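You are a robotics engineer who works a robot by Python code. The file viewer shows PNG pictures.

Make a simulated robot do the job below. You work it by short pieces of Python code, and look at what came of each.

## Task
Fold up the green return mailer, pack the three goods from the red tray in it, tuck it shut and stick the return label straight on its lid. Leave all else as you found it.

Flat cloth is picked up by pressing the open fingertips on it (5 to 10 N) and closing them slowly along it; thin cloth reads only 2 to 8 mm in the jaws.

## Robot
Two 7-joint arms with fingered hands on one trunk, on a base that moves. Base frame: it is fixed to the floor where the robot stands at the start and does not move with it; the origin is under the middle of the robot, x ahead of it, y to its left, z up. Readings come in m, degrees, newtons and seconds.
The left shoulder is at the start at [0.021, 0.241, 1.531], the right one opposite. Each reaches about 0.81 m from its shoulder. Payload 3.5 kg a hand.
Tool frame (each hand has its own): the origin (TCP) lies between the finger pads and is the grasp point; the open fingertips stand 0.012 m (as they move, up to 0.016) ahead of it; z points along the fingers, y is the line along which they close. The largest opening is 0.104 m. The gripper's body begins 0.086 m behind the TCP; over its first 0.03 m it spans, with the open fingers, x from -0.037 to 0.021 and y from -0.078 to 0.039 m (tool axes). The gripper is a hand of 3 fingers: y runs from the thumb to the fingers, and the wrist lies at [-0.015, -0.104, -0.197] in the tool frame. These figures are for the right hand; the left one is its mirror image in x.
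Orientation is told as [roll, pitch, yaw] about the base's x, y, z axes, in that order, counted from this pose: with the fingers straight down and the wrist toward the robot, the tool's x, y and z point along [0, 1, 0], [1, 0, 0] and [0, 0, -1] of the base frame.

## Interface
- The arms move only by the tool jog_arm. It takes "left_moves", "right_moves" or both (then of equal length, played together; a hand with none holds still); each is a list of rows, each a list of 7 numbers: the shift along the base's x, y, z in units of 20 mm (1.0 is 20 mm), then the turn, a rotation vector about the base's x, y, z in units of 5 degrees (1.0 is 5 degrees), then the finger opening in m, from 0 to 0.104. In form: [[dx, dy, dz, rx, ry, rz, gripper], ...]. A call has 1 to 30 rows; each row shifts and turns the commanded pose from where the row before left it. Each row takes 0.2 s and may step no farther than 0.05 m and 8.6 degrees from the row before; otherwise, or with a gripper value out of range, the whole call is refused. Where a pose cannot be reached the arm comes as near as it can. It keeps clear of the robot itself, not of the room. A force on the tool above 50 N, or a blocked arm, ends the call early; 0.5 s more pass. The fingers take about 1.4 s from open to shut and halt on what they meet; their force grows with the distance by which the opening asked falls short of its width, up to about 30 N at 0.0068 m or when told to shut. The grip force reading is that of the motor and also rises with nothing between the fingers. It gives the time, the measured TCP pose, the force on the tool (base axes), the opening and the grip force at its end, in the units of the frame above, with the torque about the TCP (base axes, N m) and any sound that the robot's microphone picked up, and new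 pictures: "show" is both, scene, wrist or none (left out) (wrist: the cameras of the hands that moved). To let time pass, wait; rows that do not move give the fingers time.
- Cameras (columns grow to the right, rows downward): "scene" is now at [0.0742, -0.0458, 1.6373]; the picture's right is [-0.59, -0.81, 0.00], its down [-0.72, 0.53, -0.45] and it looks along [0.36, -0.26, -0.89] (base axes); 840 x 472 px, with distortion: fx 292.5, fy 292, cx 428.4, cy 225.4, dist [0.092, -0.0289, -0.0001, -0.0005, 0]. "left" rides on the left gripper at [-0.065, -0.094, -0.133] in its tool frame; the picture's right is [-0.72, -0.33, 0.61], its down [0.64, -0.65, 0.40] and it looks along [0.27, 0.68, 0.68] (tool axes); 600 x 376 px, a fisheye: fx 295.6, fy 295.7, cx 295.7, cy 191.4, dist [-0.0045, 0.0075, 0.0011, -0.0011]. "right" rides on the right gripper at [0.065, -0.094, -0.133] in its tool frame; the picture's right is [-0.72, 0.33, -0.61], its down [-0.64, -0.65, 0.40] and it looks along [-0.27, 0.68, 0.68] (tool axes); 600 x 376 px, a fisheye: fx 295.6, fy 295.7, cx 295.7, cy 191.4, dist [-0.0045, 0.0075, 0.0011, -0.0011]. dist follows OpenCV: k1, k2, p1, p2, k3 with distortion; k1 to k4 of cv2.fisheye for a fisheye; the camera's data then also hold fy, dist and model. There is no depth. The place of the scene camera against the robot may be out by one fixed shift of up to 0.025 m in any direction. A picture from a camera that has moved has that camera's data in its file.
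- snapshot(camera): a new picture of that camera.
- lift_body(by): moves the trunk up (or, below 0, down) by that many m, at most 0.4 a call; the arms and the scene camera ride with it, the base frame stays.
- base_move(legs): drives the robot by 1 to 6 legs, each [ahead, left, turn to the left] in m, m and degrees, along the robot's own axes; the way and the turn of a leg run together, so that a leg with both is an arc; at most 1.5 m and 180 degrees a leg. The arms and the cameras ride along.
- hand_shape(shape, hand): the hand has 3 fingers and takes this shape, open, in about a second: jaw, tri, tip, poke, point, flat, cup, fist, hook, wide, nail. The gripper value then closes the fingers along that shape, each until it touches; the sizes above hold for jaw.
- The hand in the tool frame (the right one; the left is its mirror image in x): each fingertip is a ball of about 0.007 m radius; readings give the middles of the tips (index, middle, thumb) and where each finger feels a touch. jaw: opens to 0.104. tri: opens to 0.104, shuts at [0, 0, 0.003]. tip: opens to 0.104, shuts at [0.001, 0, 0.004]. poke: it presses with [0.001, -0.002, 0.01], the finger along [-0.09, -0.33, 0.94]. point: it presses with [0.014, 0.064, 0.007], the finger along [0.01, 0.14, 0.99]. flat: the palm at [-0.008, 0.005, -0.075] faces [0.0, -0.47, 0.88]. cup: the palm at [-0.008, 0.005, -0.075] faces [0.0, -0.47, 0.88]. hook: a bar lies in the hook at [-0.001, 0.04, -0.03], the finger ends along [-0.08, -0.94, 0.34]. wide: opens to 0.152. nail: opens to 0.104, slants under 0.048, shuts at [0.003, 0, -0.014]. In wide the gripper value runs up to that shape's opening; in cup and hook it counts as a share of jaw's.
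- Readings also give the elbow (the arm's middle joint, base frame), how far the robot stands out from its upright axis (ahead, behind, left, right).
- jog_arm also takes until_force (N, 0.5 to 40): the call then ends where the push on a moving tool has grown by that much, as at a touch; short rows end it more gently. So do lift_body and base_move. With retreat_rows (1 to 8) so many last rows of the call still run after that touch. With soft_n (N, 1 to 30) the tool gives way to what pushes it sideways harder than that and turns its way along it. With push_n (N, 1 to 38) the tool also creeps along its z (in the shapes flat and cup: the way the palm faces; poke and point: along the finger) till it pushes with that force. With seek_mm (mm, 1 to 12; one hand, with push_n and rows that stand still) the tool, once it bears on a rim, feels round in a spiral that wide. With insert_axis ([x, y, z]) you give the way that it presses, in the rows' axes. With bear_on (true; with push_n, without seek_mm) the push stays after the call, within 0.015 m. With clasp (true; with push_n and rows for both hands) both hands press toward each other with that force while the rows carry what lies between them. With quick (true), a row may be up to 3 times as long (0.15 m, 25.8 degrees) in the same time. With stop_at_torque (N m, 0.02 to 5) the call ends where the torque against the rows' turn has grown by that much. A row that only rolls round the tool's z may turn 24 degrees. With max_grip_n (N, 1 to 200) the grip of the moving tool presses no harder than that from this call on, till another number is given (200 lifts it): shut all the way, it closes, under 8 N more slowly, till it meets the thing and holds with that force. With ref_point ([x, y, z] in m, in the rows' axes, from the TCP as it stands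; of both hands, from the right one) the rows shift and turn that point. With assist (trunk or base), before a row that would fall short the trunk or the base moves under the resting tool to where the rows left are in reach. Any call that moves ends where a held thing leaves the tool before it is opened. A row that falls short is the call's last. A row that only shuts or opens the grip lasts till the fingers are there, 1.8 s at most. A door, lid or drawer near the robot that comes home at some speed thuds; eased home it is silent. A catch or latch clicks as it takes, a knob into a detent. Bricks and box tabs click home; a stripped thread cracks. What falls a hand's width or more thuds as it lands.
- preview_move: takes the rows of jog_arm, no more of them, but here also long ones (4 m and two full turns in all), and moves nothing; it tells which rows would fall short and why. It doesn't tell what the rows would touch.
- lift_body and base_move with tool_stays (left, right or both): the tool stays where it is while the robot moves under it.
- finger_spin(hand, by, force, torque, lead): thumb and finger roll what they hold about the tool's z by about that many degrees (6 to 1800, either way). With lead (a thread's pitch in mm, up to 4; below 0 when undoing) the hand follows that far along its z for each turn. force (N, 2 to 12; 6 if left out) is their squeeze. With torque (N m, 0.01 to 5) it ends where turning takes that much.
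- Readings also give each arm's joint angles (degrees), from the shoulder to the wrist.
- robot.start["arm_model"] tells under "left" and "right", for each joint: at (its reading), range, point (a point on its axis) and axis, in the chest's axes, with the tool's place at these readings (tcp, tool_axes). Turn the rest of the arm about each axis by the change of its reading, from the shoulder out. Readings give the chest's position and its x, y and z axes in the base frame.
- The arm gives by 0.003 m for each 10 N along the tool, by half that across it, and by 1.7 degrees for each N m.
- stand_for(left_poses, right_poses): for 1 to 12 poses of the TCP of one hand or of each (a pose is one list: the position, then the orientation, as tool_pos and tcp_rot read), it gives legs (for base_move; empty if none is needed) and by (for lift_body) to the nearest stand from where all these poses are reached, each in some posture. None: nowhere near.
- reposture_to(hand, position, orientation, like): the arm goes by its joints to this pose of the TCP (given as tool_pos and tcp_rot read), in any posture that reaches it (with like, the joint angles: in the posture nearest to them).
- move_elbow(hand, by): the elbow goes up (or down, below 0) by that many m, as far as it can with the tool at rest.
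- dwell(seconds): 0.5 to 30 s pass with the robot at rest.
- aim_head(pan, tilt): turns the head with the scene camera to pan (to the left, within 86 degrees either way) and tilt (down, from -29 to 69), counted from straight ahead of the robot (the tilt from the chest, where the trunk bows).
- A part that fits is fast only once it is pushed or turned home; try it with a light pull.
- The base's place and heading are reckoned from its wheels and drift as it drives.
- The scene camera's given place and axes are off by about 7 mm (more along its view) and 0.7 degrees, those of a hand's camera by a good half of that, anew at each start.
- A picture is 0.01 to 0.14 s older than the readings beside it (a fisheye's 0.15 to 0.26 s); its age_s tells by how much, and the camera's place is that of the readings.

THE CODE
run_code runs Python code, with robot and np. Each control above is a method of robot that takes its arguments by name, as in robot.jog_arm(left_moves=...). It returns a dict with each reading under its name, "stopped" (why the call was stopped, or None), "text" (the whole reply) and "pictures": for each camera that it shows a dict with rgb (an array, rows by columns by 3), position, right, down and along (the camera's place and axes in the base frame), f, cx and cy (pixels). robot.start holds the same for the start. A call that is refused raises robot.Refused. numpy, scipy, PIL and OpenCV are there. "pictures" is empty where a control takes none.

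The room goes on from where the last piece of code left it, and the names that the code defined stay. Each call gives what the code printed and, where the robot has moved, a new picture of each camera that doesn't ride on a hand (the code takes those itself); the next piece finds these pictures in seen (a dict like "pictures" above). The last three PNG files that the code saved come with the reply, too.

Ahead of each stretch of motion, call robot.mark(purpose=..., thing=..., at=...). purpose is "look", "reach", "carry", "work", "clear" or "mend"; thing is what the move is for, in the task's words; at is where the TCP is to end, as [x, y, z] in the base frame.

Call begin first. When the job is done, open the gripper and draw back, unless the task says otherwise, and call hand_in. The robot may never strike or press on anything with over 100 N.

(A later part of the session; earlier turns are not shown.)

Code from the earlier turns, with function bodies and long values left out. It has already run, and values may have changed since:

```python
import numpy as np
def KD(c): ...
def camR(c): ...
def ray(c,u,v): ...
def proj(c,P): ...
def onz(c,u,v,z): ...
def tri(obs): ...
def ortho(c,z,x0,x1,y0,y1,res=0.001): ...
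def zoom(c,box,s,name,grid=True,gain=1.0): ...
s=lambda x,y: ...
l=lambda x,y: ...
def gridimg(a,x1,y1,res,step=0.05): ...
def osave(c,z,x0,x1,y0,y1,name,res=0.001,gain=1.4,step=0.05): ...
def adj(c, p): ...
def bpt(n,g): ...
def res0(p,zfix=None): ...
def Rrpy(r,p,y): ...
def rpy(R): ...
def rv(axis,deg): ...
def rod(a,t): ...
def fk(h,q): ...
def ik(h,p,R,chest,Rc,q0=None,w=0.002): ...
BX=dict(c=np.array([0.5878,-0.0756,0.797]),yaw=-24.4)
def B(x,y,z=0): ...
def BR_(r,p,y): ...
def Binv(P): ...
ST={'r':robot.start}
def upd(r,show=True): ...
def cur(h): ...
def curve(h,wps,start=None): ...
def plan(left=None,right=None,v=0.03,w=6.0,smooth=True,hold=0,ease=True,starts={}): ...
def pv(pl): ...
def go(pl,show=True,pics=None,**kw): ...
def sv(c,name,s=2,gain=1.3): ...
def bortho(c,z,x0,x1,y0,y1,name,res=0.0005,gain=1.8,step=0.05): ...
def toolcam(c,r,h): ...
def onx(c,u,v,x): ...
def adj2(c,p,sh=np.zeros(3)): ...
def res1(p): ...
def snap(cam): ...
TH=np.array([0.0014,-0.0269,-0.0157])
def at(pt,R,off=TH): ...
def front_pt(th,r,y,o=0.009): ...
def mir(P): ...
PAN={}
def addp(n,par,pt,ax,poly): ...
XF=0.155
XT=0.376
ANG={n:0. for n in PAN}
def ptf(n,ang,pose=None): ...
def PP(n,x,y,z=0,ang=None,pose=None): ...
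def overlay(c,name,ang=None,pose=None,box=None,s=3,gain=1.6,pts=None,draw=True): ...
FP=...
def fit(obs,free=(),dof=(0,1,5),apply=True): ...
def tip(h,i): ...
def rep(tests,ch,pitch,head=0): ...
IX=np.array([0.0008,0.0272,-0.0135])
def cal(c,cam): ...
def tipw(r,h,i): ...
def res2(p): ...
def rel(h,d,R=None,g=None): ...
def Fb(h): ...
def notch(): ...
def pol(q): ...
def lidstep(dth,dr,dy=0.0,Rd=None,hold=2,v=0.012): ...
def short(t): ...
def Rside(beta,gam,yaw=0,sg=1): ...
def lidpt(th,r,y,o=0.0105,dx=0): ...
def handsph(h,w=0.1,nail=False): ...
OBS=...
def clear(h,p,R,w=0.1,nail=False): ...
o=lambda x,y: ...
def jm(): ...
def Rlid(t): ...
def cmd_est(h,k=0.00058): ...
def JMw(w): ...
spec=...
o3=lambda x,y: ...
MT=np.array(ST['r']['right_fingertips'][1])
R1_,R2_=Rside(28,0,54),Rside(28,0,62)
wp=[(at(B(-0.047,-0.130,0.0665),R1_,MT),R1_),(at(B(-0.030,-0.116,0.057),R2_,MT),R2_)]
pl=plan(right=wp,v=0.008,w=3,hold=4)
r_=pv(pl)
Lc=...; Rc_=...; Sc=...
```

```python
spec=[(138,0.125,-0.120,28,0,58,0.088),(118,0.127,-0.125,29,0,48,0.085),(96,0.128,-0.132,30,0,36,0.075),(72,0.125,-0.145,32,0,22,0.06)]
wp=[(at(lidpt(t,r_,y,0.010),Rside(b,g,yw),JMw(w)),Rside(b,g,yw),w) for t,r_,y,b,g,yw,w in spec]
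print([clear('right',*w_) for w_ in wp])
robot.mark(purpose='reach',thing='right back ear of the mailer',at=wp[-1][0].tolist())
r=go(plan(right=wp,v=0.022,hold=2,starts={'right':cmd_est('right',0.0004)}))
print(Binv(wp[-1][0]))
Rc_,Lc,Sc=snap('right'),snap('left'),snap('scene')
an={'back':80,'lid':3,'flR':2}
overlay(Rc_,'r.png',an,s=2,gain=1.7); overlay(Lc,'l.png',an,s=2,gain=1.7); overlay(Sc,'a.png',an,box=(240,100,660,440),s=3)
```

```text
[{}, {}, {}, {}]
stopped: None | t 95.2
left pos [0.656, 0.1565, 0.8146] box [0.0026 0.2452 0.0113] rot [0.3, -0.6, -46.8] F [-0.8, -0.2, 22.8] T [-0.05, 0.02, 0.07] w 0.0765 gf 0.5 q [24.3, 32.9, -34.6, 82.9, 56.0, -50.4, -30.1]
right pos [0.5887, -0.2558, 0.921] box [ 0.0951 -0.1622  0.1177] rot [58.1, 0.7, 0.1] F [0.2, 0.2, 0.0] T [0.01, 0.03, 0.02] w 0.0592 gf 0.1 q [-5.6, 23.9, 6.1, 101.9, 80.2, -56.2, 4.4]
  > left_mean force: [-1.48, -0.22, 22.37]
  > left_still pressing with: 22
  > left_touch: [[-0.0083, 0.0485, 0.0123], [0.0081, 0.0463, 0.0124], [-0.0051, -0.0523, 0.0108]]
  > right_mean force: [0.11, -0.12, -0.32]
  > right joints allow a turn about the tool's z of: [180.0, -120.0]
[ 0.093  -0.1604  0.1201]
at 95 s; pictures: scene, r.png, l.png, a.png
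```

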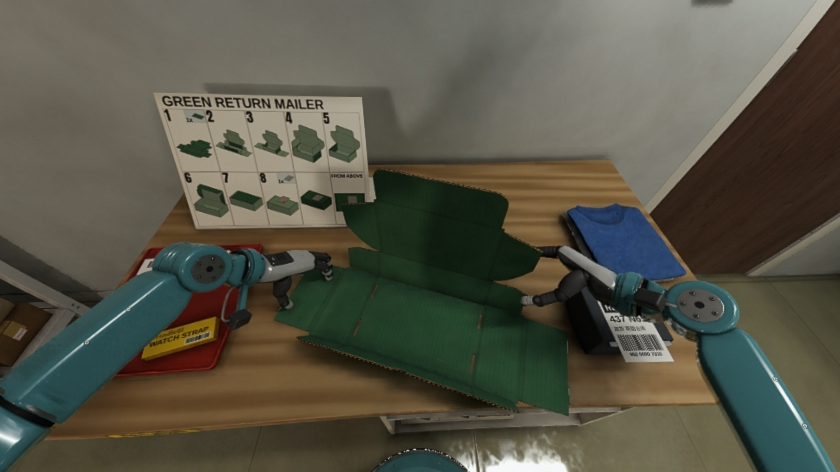

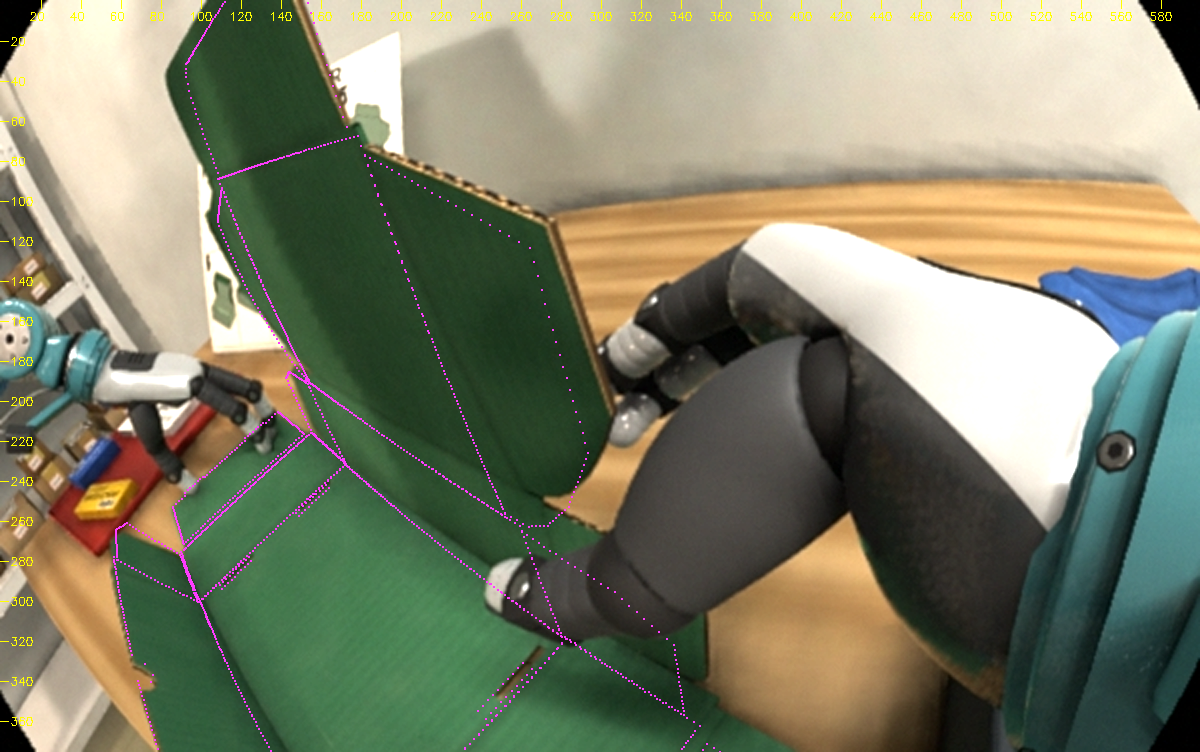

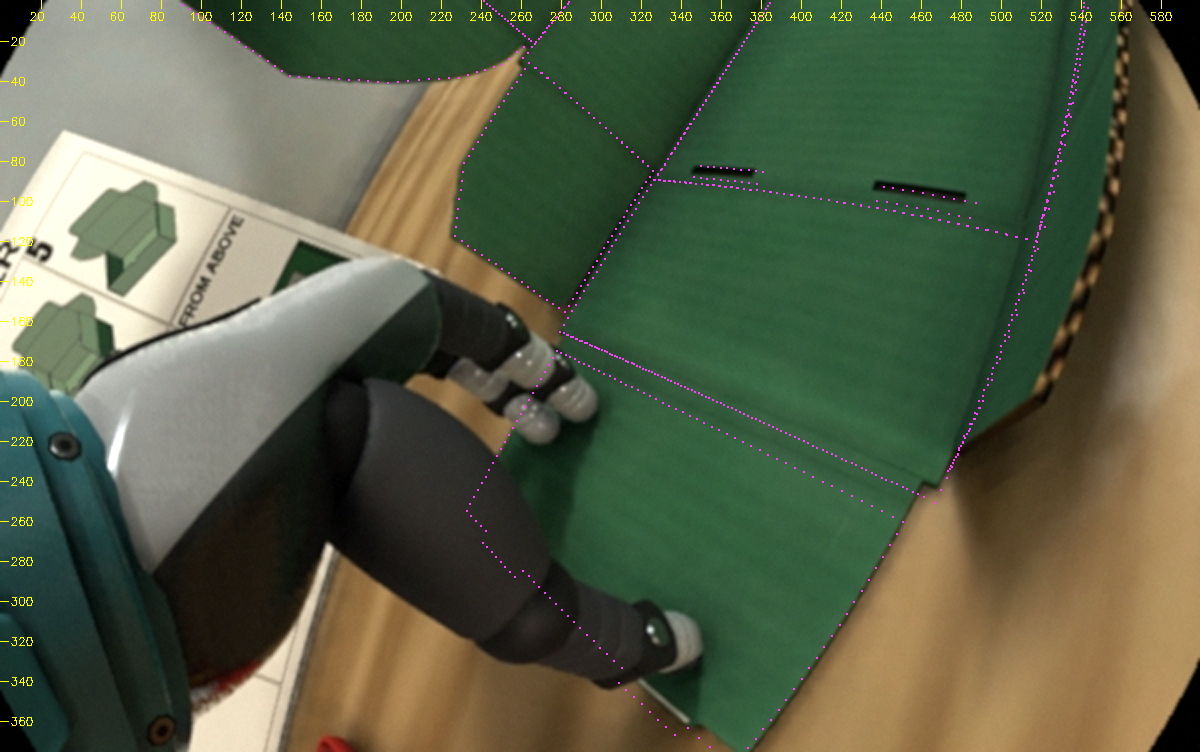

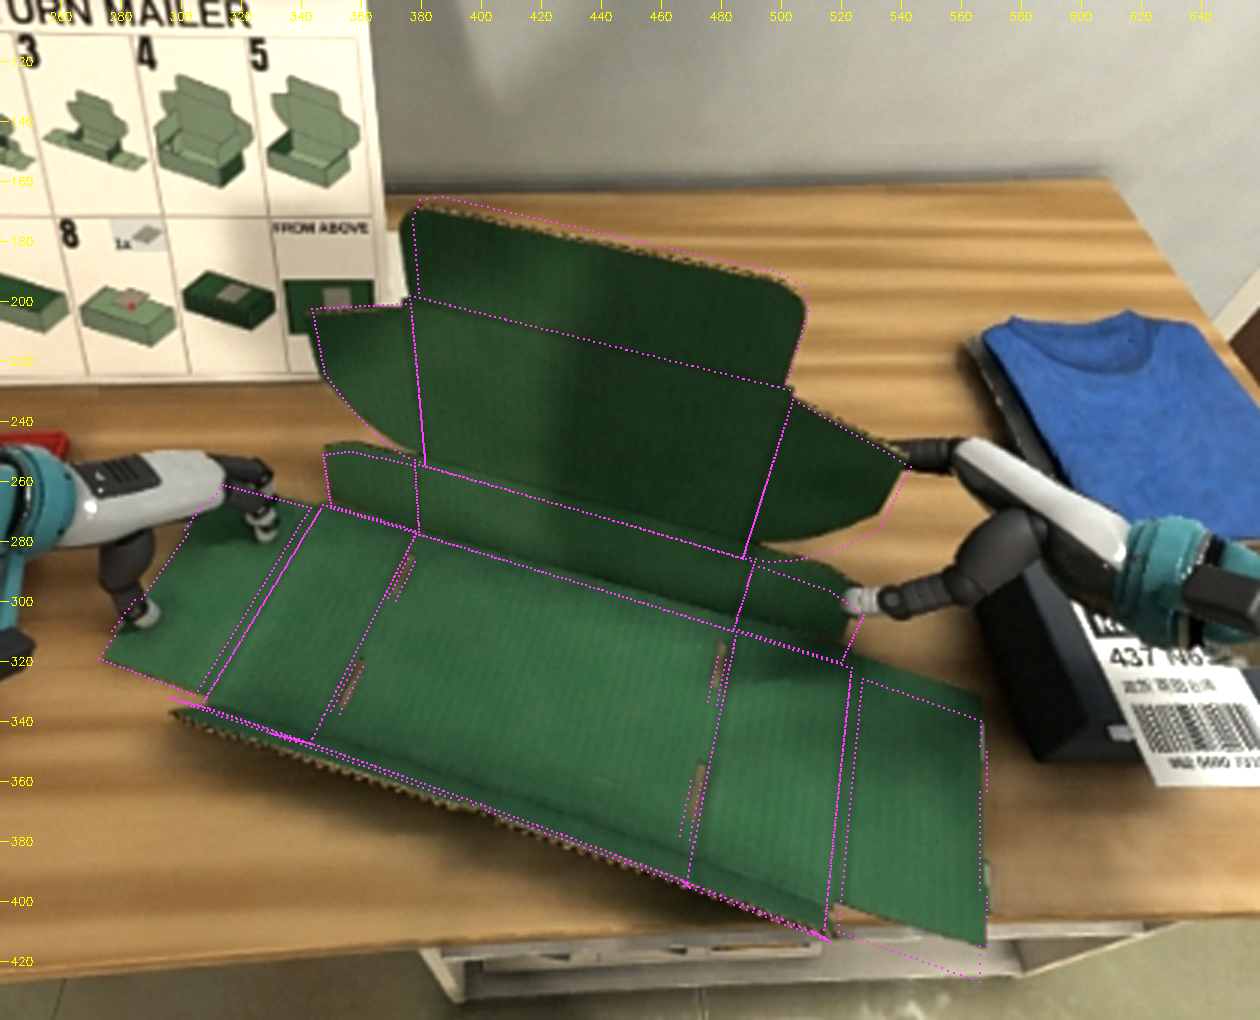

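```python
ANG.update(back=78,lid=8,flR=2,front=70)
o3=lambda x,y:(x/3+239.5,y/3+99.5)
fit([(Sc,'sbR',*o3(721,663)),(Sc,'sfR',*o3(700,790)),(Sc,'ifR',*o3(988,946)),(Sc,'ibR',*o3(980,696)),(Sc,'sbL',*o3(395,577)),(Sc,'ifL',*o3(99,657)),(Sc,'ftL',*o3(308,311)),(Sc,'lfR',*o3(792,388)),(Sc,'ftR',*o3(908,462)),(Sc,'efL',*o3(170,713)),(Sc,'efR',*o3(838,936)),(Sc,'ebL',*o3(325,443)),
 (Lc,'sbL',361,85),(Lc,'sfL',459,95),(Lc,'fmL',143,37),(Lc,'ebL',227,118),(Lc,'efL',521,201),(Rc_,'lfR',178,62),(Rc_,'ftR',275,110),(Rc_,'sbR',259,336),(Rc_,'eb0R',353,339)],['back','lid','flR','front','beR'])
print('ifR',PP('inR',-0.0715,-0.28),[Binv(tip('right',i)) for i in range(3)])
```

```text
pose [ 0.0073 -0.0015  0.      0.      0.      1.7893] {'back': np.float64(82.3), 'lid': np.float64(3.0), 'flR': np.float64(-1.3), 'front': np.float64(65.8), 'beR': np.float64(-4.0)}
res [[-0.3, 0.7], [-0.7, 0.6], [-0.6, 1.1], [-0.4, 0.0], [3.0, -0.7], [1.1, 1.6], [-1.3, 0.9], [0.3, -0.4], [0.1, -3.4], [-0.2, 1.1], [0.3, 0.8], [-1.5, 4.0], [-1.3, 0.8], [-1.0, 0.4], [-0.2, 0.3], [-1.1, 0.5], [0.1, -1.2], [0.5, 2.5], [0.3, 1.6], [0.4, 0.2], [-0.0, -0.0]]
{'c': array([ 0.5677, -0.0739,  0.8033]), 'yaw': np.float64(-20.279687576532407)}
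ifR [ 0.4036 -0.3118  0.8033] [array([ 0.1151, -0.1449,  0.1198]), array([ 0.1182, -0.1533,  0.1059]), array([ 0.0466, -0.1739,  0.1172])]
at 95 s; pictures: none, as the robot has not moved
```

```python
def bearpt(phi,rho,o_,z,hx=0.085):
    f=np.radians(phi); return B(hx-rho*np.sin(f)+o_*np.cos(f),-0.119-rho*np.cos(f)-o_*np.sin(f),z)
Ra,Rb=Rside(42,0,10),Rside(50,0,2)
wp=[(at(B(0.114,-0.166,0.078),Ra,JMw(0.05)),Ra,0.05),(at(B(0.104,-0.172,0.046),Rb,JMw(0.04)),Rb,0.04)]
print([clear('right',*w_) for w_ in wp])
pl=plan(right=wp,v=0.018); r_=pv(pl)
r=go(pl,False)
r=upd(robot.jog_arm(left_moves=[[0,0,0,0,0,0,0.08]]*3,push_n=2,bear_on=True),False)
robot.mark(purpose='carry',thing='green return mailer',at=at(B(0.079,-0.172,0.046),Rb,JMw(0.04)).tolist())
r=go(plan(right=[(at(B(0.079,-0.173,0.046),Rb,JMw(0.04)),Rb,0.04)],v=0.007))
print([Binv(tip('right',i)) for i in range(3)])
Rc_,Lc,Sc=snap('right'),snap('left'),snap('scene')
overlay(Rc_,'r.png',s=2,gain=1.7); overlay(Lc,'l.png',s=2,gain=1.7); overlay(Sc,'a.png',box=(240,100,660,440),s=3)
```

```text
[{}, {'stand': 0.039, 'table': 0.037}]
6 rows: every row is in reach
right fingertips at the last pose, as now bent (base frame): [[0.618, -0.266, 0.855], [0.614, -0.279, 0.845], [0.546, -0.248, 0.852]]
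stopped: None | t 100.3
left pos [0.6545, 0.1579, 0.8158] box [0.0011 0.2475 0.0125] rot [0.2, -0.4, -46.9] F [0.3, 0.0, 0.0] T [0.0, 0.02, -0.02] w 0.0802 gf 0.2 q [23.9, 33.5, -34.5, 84.3, 55.7, -50.9, -29.4]
right pos [0.5561, -0.2565, 0.8546] box [ 0.0524 -0.1753  0.0513] rot [39.8, -0.2, -18.4] F [0.2, 0.4, 0.9] T [-0.01, 0.02, 0.02] w 0.0405 gf 0.0 q [-19.4, 12.6, 3.6, 115.2, 35.6, -43.7, 25.0]
  > right joints allow a turn about the tool's z of: [20.0, -20.0]
[array([ 0.079, -0.167,  0.052]), array([ 0.0799, -0.18  ,  0.0413]), array([ 0.0241, -0.1746,  0.0488])]
at 100 s; pictures: scene, r.png, l.png, a.png
```

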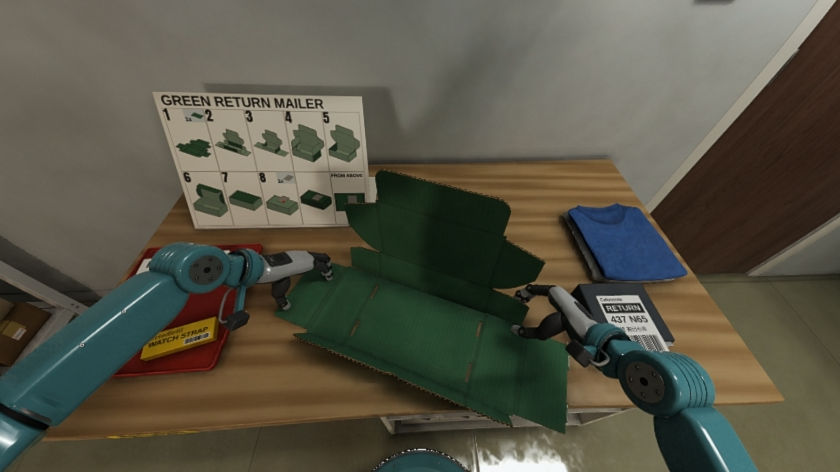

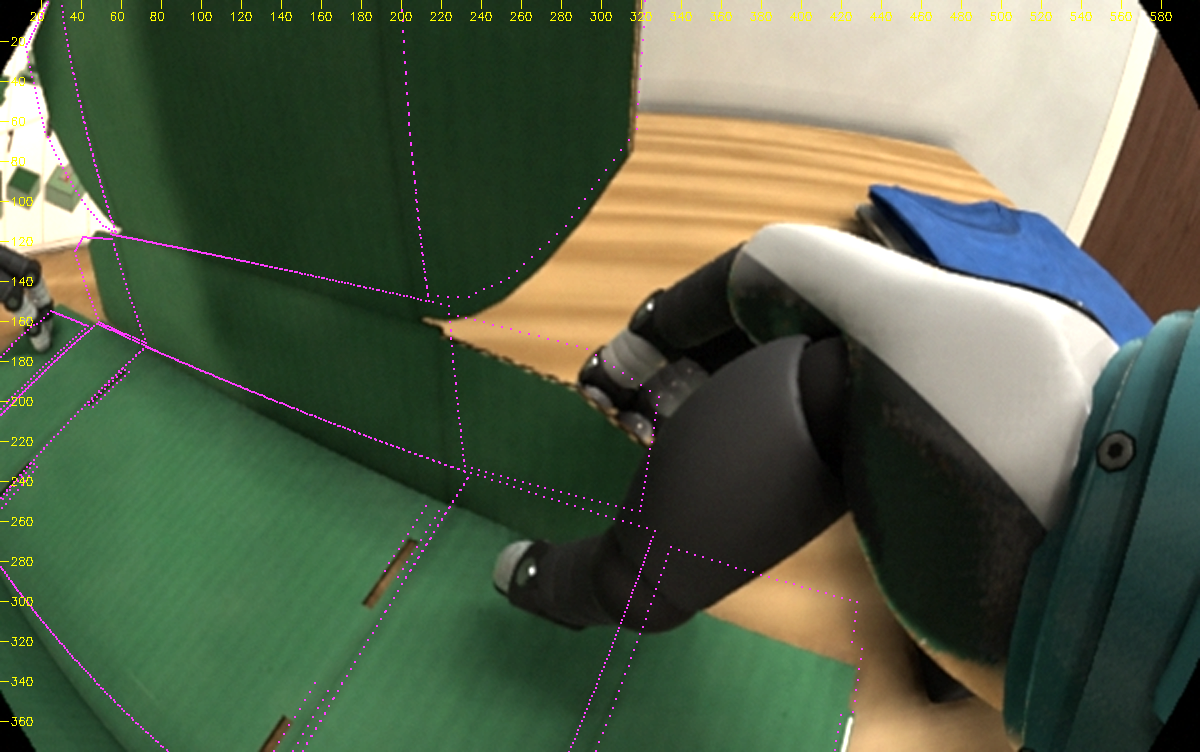

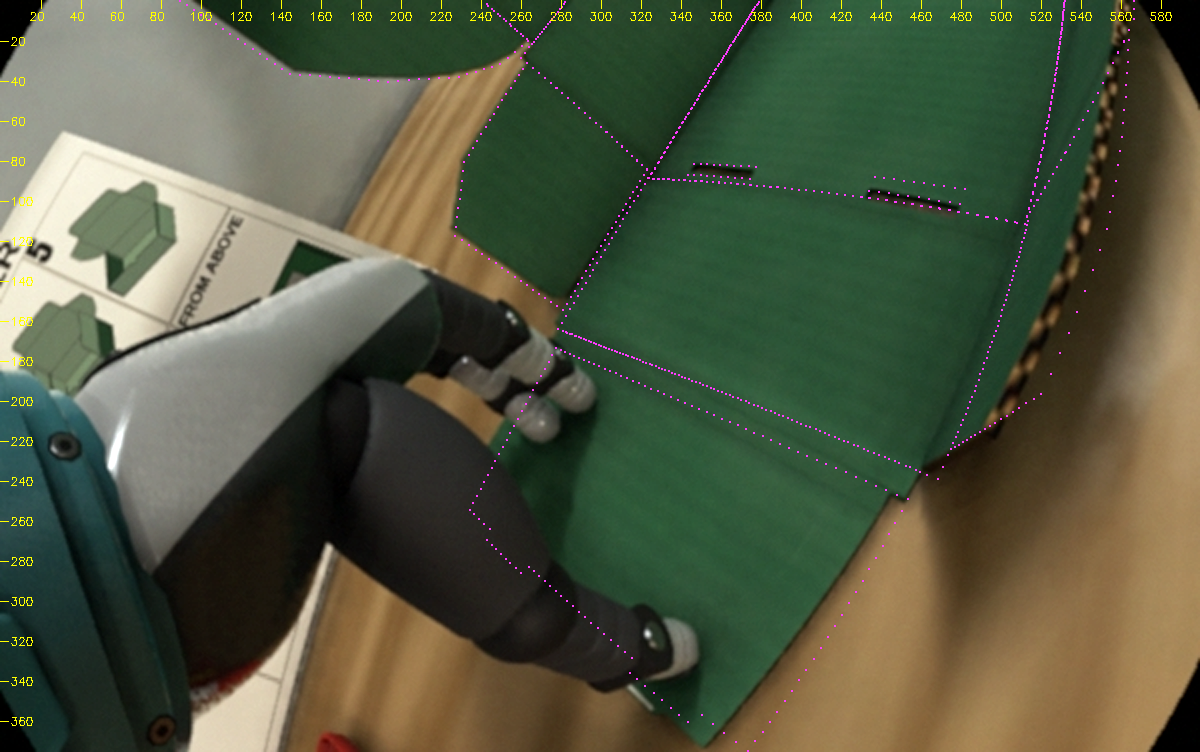

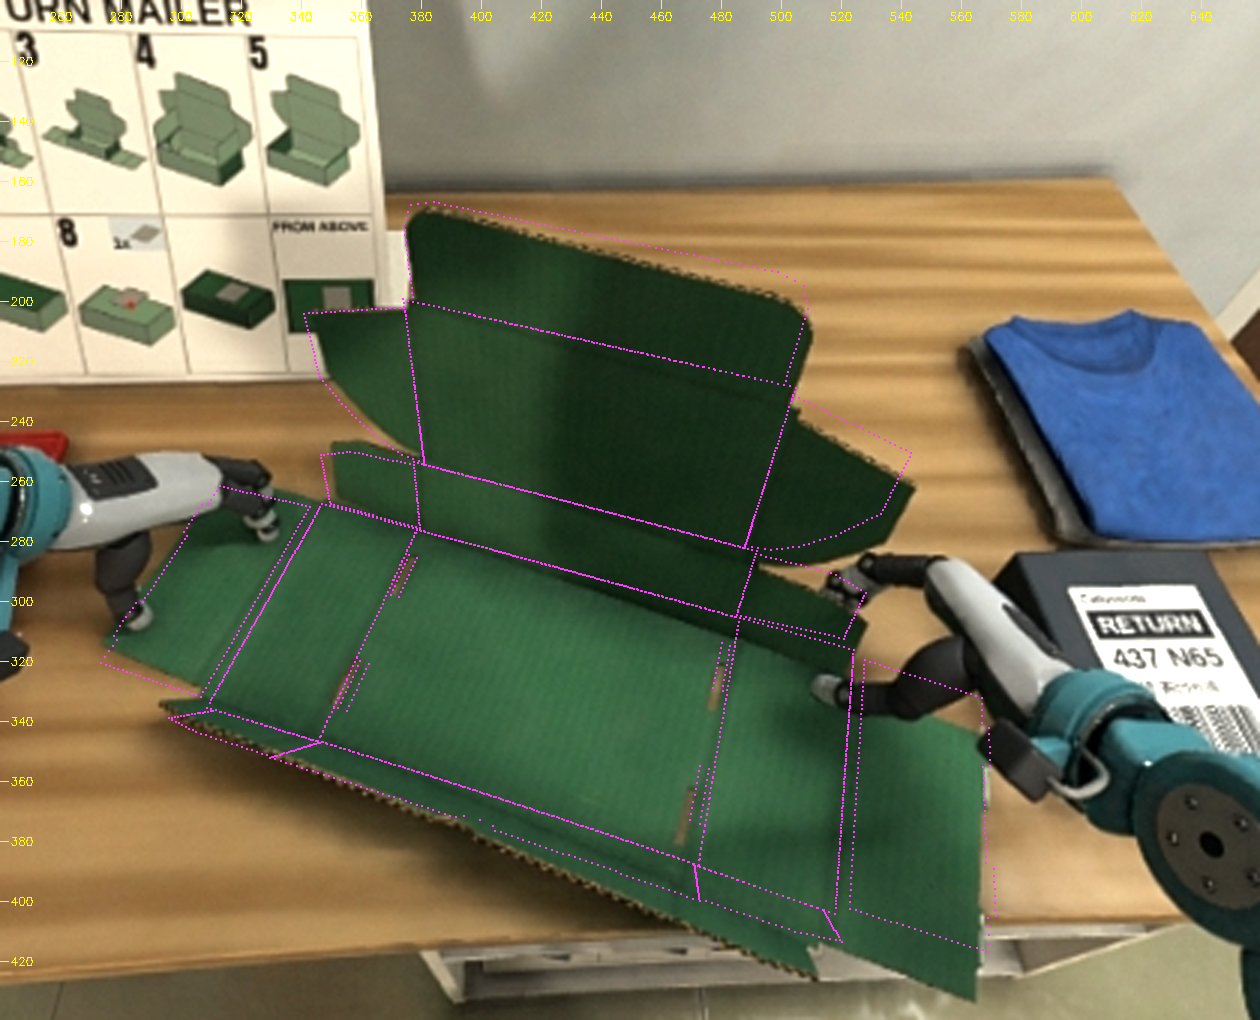

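```python
print(FP)
print({k:(v['par'],v['pt'],v['ax']) for k,v in PAN.items()})
print(OBS, TH, IX, JMw(0.04))
```

```text
{'sfR': ('base', -0.041, -0.1154), 'sbR': ('base', 0.041, -0.1154), 'sfL': ('base', -0.041, 0.1154), 'sbL': ('base', 0.041, 0.1154), 'notch': ('front', -0.144, 0), 'ifL': ('inL', -0.0715, 0.28), 'ibL': ('inL', 0.0715, 0.28), 'ftL': ('flL', 0.275, 0.178), 'ebL': ('beL', 0.1365, 0.1915), 'efL': ('feL', -0.1365, 0.1915), 'eb0L': ('beL', 0.0815, 0.1915), 'ef0L': ('feL', -0.0815, 0.1915), 'BL': ('base', 0.0785, 0.1215), 'FL': ('base', -0.0785, 0.1215), 'fwL': ('front', -0.155, 0.119), 'bwL': ('back', 0.155, 0.119), 'lfL': ('lid', 0.305, 0.111), 'ofL': ('outL', -0.079, 0.199), 'obL': ('outL', 0.079, 0.199), 'fmL': ('flL', 0.22, 0.178), 'ifR': ('inR', -0.0715, -0.28), 'ibR': ('inR', 0.0715, -0.28), 'ftR': ('flR', 0.275, -0.178), 'ebR': ('beR', 0.1365, -0.1915), 'efR': ('feR', -0.1365, -0.1915), 'eb0R': ('beR', 0.0815, -0.1915), 'ef0R': ('feR', -0.0815, -0.1915), 'BR': ('base', 0.0785, -0.1215), 'FR': ('base', -0.0785, -0.1215), 'fwR': ('front', -0.155, -0.119), 'bwR': ('back', 0.155, -0.119), 'lfR': ('lid', 0.305, -0.111), 'ofR': ('outR', -0.079, -0.199), 'obR': ('outR', 0.079, -0.199), 'fmR': ('flR', 0.22, -0.178), 'tkR': ('tuck', 0.358, -0.105), 'lhR': ('lid', 0.155, -0.115)}
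{'base': (None, array([0., 0., 0.]), array([1., 0., 0.])), 'front': ('base', array([-0.0785,  0.    ,  0.    ]), array([0., 1., 0.])), 'back': ('base', array([0.0785, 0.    , 0.    ]), array([ 0., -1.,  0.])), 'lid': ('back', array([0.155, 0.   , 0.   ]), array([ 0., -1.,  0.])), 'tuck': ('lid', array([0.305, 0.   , 0.   ]), array([ 0., -1.,  0.])), 'feL': ('front', array([0.   , 0.119, 0.   ]), array([1., 0., 0.])), 'beL': ('back', array([0.   , 0.119, 0.   ]), array([1., 0., 0.])), 'outL': ('base', array([0.    , 0.1215, 0.    ]), array([1., 0., 0.])), 'topL': ('outL', array([0.   , 0.199, 0.   ]), array([1., 0., 0.])), 'inL': ('topL', array([0.    , 0.2065, 0.    ]), array([1., 0., 0.])), 'flL': ('lid', array([0.   , 0.111, 0.   ]), array([1., 0., 0.])), 'feR': ('front', array([ 0.   , -0.119,  0.   ]), array([-1.,  0.,  0.])), 'beR': ('back', array([ 0.   , -0.119,  0.   ]), array([-1.,  0.,  0.])), 'outR': ('base', array([ 0.    , -0.1215,  0.    ]), array([-1.,  0.,  0.])), 'topR': ('outR', array([ 0.   , -0.199,  0.   ]), array([-1.,  0.,  0.])), 'inR': ('topR', array([ 0.    , -0.2065,  0.    ]), array([-1.,  0.,  0.])), 'flR': ('lid', array([ 0.   , -0.111,  0.   ]), array([-1.,  0.,  0.]))}
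{'stand': ([0.495, -0.505, 0.79], [0.607, -0.38, 0.872]), 'label': ([0.46, -0.485, 0.866], [0.5, -0.398, 0.873]), 'shirts': ([0.63, -0.69, 0.79], [0.87, -0.44, 0.85]), 'tray': ([0.51, 0.295, 0.79], [0.8, 0.56, 0.835]), 'board': ([0.83, 0.03, 0.79], [1.05, 0.5, 1.15]), 'table': ([0.412, -0.7, 0.76], [1.08, 0.57, 0.801])} [ 0.0014 -0.0269 -0.0157] [ 0.0008  0.0272 -0.0135] [-0.0028  0.027   0.0037]
at 100 s; pictures: none, as the robot has not moved
```

```python
o3=lambda x,y:(x/3+239.5,y/3+99.5)
obs=[(Sc,n,*o3(x,y)) for n,x,y in [('sbR',716,687),('sfR',686,816),('ifR',977,1001),('ibR',984,733),('sbL',398,577),('ifL',105,641),('efL',160,704),('efR',818,978),('ftR',915,486)]]
obs+=[(Lc,'sbL',360,84),(Lc,'sfL',456,100),(Rc_,'sbR',195,286)]
fit(obs,free=['front','back'])
print(BX,ANG)
Sc=snap('scene'); Lc=snap('left'); Rc_=snap('right')
overlay(Sc,'a.png',box=(240,100,640,460),s=3)
overlay(Rc_,'b.png',s=2)
overlay(Lc,'c.png',s=2)
```

```text
pose [-0.0077  0.0027  0.      0.      0.     -3.5805] {'front': np.float64(66.8), 'back': np.float64(83.0)}
res [[0.4, 0.1], [-0.1, 0.1], [-0.7, 0.2], [0.1, 1.2], [1.9, -0.4], [-1.1, 1.6], [0.1, 0.1], [0.3, 0.1], [0.3, 0.0], [0.2, 0.4], [-0.3, -0.0], [0.1, -1.1]]
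{'c': array([ 0.5614, -0.0687,  0.8033]), 'yaw': np.float64(-23.860220572333564)}
{'c': array([ 0.5614, -0.0687,  0.8033]), 'yaw': np.float64(-23.860220572333564)} {'base': 0.0, 'front': np.float64(66.75921778839181), 'back': np.float64(83.0138091321585), 'lid': np.float64(3.0386536923763794), 'tuck': 0.0, 'feL': 0.0, 'beL': 0.0, 'outL': 0.0, 'topL': 0.0, 'inL': 0.0, 'flL': 0.0, 'feR': 0.0, 'beR': np.float64(-4.0257542679185505), 'outR': 0.0, 'topR': 0.0, 'inR': 0.0, 'flR': np.float64(-1.3382281798842435)}
at 100 s; pictures: a.png, b.png, c.png
```

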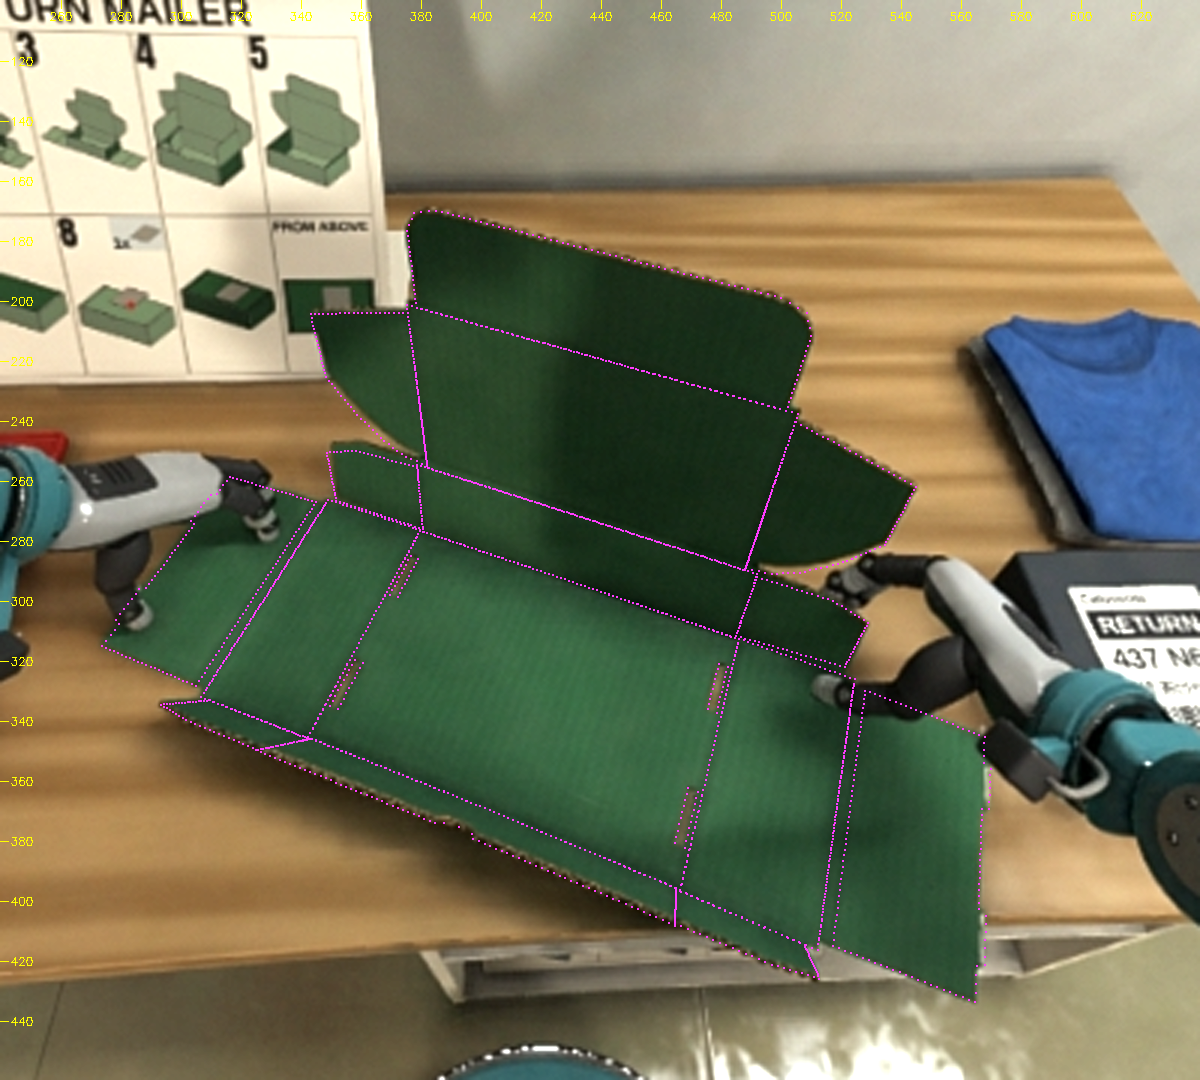

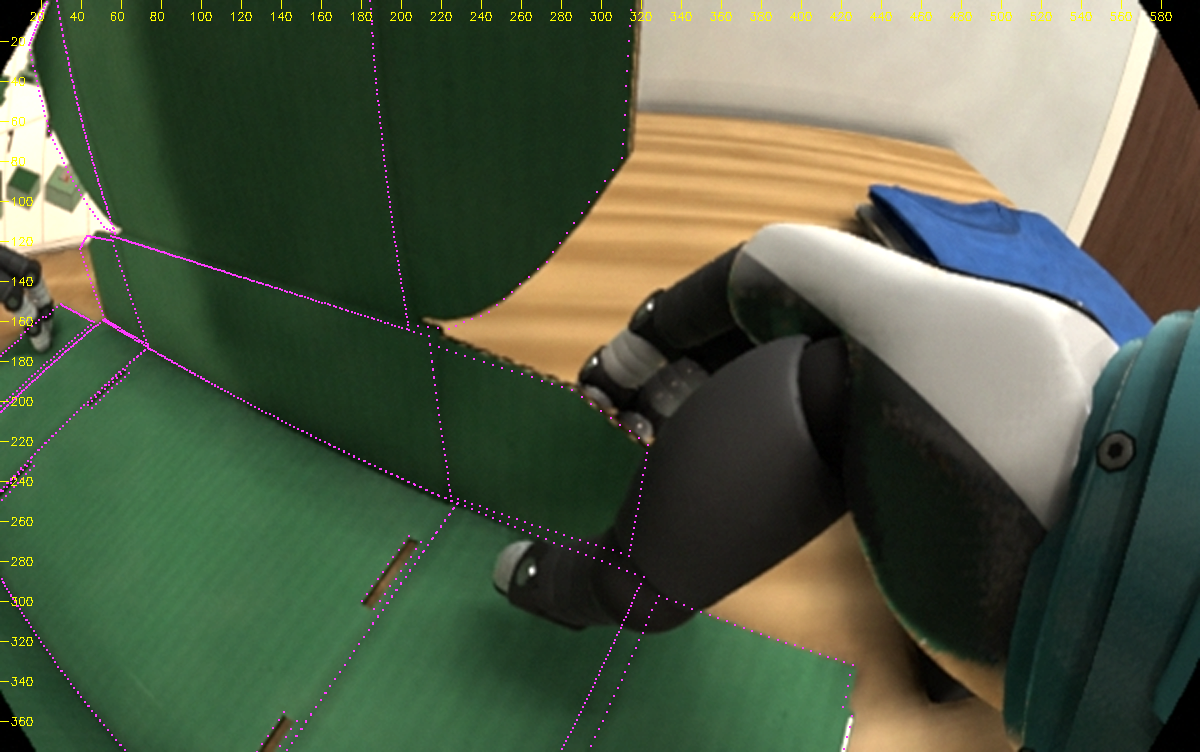

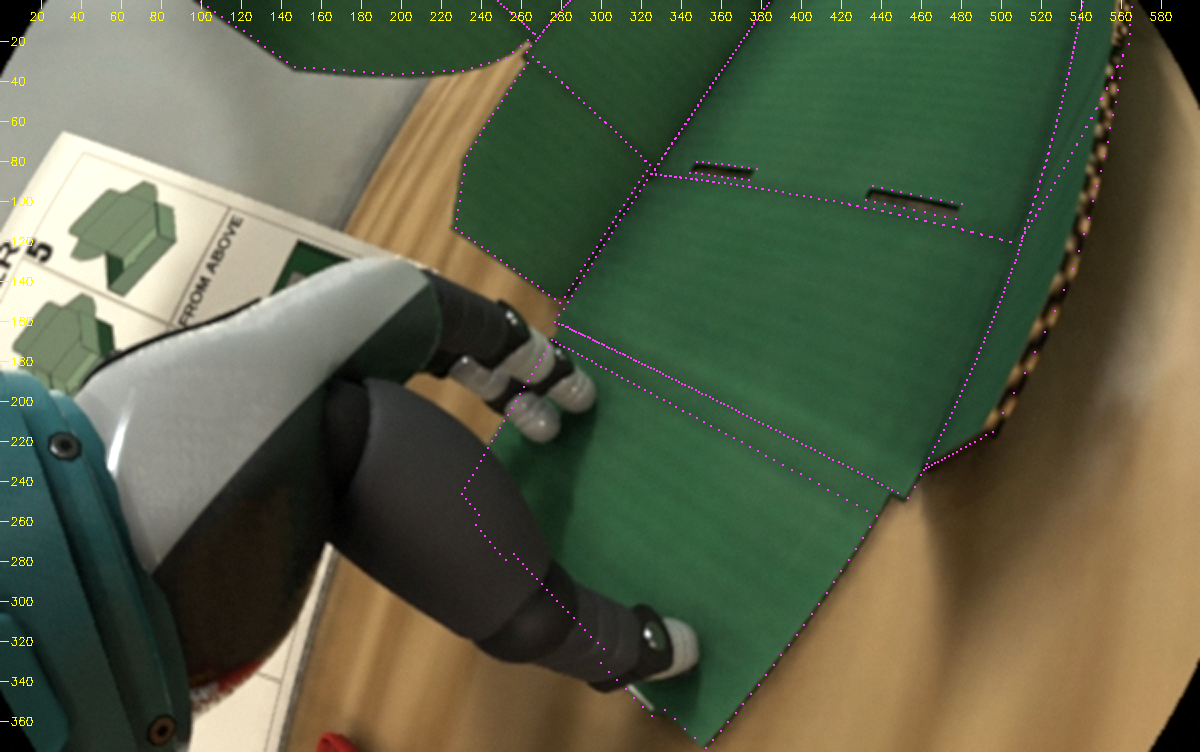

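```python
print([np.round(Binv(tip('right',i)),4) for i in range(3)])
robot.mark(purpose='work',thing='green return mailer (hold the blank down)',at=list(cur('left')[0]))
r=upd(robot.jog_arm(left_moves=[[0,0,0,0,0,0,0.08]]*3,push_n=33,bear_on=True))
wp=[]
for phi,o_,yw in [(10,0.009,4),(30,0.010,1),(50,0.012,-2),(70,0.014,-5),(90,0.016,-8),(110,0.015,-11),(125,0.014,-13)]:
    R=Rside(50,0,yw); wp.append((at(bearpt(phi,0.052,o_,0.046),R,JMw(0.04)),R,0.04))
pl=plan(right=wp,v=0.012,hold=2); pv(pl)
robot.mark(purpose='work',thing='back right ear of the mailer',at=list(wp[-1][0]))
r=go(pl); print(Fb('right'),Fb('left'))
print([np.round(Binv(tip('right',i)),4) for i in range(3)])
Sc=snap('scene'); Lc=snap('left'); Rc_=snap('right')
overlay(Sc,'a.png',box=(240,100,640,460),s=3,ang={'beR':125})
overlay(Rc_,'b.png',s=2,ang={'beR':125})
```

```text
[array([ 0.0971, -0.1639,  0.052 ]), array([ 0.0988, -0.1769,  0.0413]), array([ 0.0428, -0.1749,  0.0488])]
stopped: None | t 101.4
left pos [0.6565, 0.1551, 0.8136] box [-0.0036  0.2432  0.0103] rot [0.4, -0.7, -46.9] F [-3.8, -1.7, 29.2] T [0.35, 0.35, -0.07] w 0.0803 gf 0.0 q [24.4, 32.8, -34.7, 82.8, 55.9, -50.3, -30.1]
right pos [0.5555, -0.2578, 0.8548] box [ 0.0711 -0.1753  0.0515] rot [39.9, -0.3, -18.4] F [0.4, -0.5, 0.3] T [0.0, 0.0, 0.03] w 0.0405 gf 0.0 q [-19.4, 12.6, 3.5, 115.1, 35.6, -43.6, 24.9]
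  > left_mean force: [-2.61, -0.69, 19.31]
  > left_still pressing with: 33
  > left_touch: [[-0.0101, 0.051, 0.011], [0.0088, 0.0449, 0.011], [-0.004, -0.0569, 0.01]]
  > right_mean force: [0.63, 0.41, -0.34]
  > left joints allow a turn about the tool's z of: [70.0, -100.0]
14 rows: every row is in reach
right fingertips at the last pose, as now bent (base frame): [[0.557, -0.167, 0.855], [0.549, -0.177, 0.844], [0.51, -0.138, 0.852]]
stopped: None | t 106.6
left pos [0.6567, 0.157, 0.8134] box [-0.0042  0.245   0.0101] rot [0.6, -0.8, -46.7] F [-7.2, 1.5, 34.2] T [0.28, 0.3, 0.08] w 0.0821 gf 0.1 q [24.3, 32.9, -34.5, 83.1, 55.6, -50.2, -29.8]
right pos [0.5302, -0.1573, 0.8536] box [ 0.0073 -0.0936  0.0503] rot [40.3, 0.1, -36.8] F [-1.4, 0.8, 0.6] T [0.02, -0.04, 0.02] w 0.041 gf 0.0 q [-20.7, 12.2, -26.8, 118.9, -29.1, -46.0, 91.4]
  > left_mean force: [-8.78, 2.55, 33.35]
  > left_still pressing with: 33
  > left_touch: [-, [0.008, 0.0493, 0.0118], [-0.0044, -0.0552, 0.0106]]
  > right_mean force: [-0.4, -0.38, 0.13]
  > right_touch: [[0.01, 0.0294, 0.012], -, -]
  > right joints allow a turn about the tool's z of: [20.0, -330.0]
[-0.2121 -0.5093  0.13  ] [-9.0611 -1.2195 33.35  ]
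[array([ 0.0351, -0.0924,  0.0509]), array([ 0.0326, -0.1051,  0.0401]), array([-0.0199, -0.0857,  0.0479])]
at 107 s; pictures: scene, a.png, b.png
```

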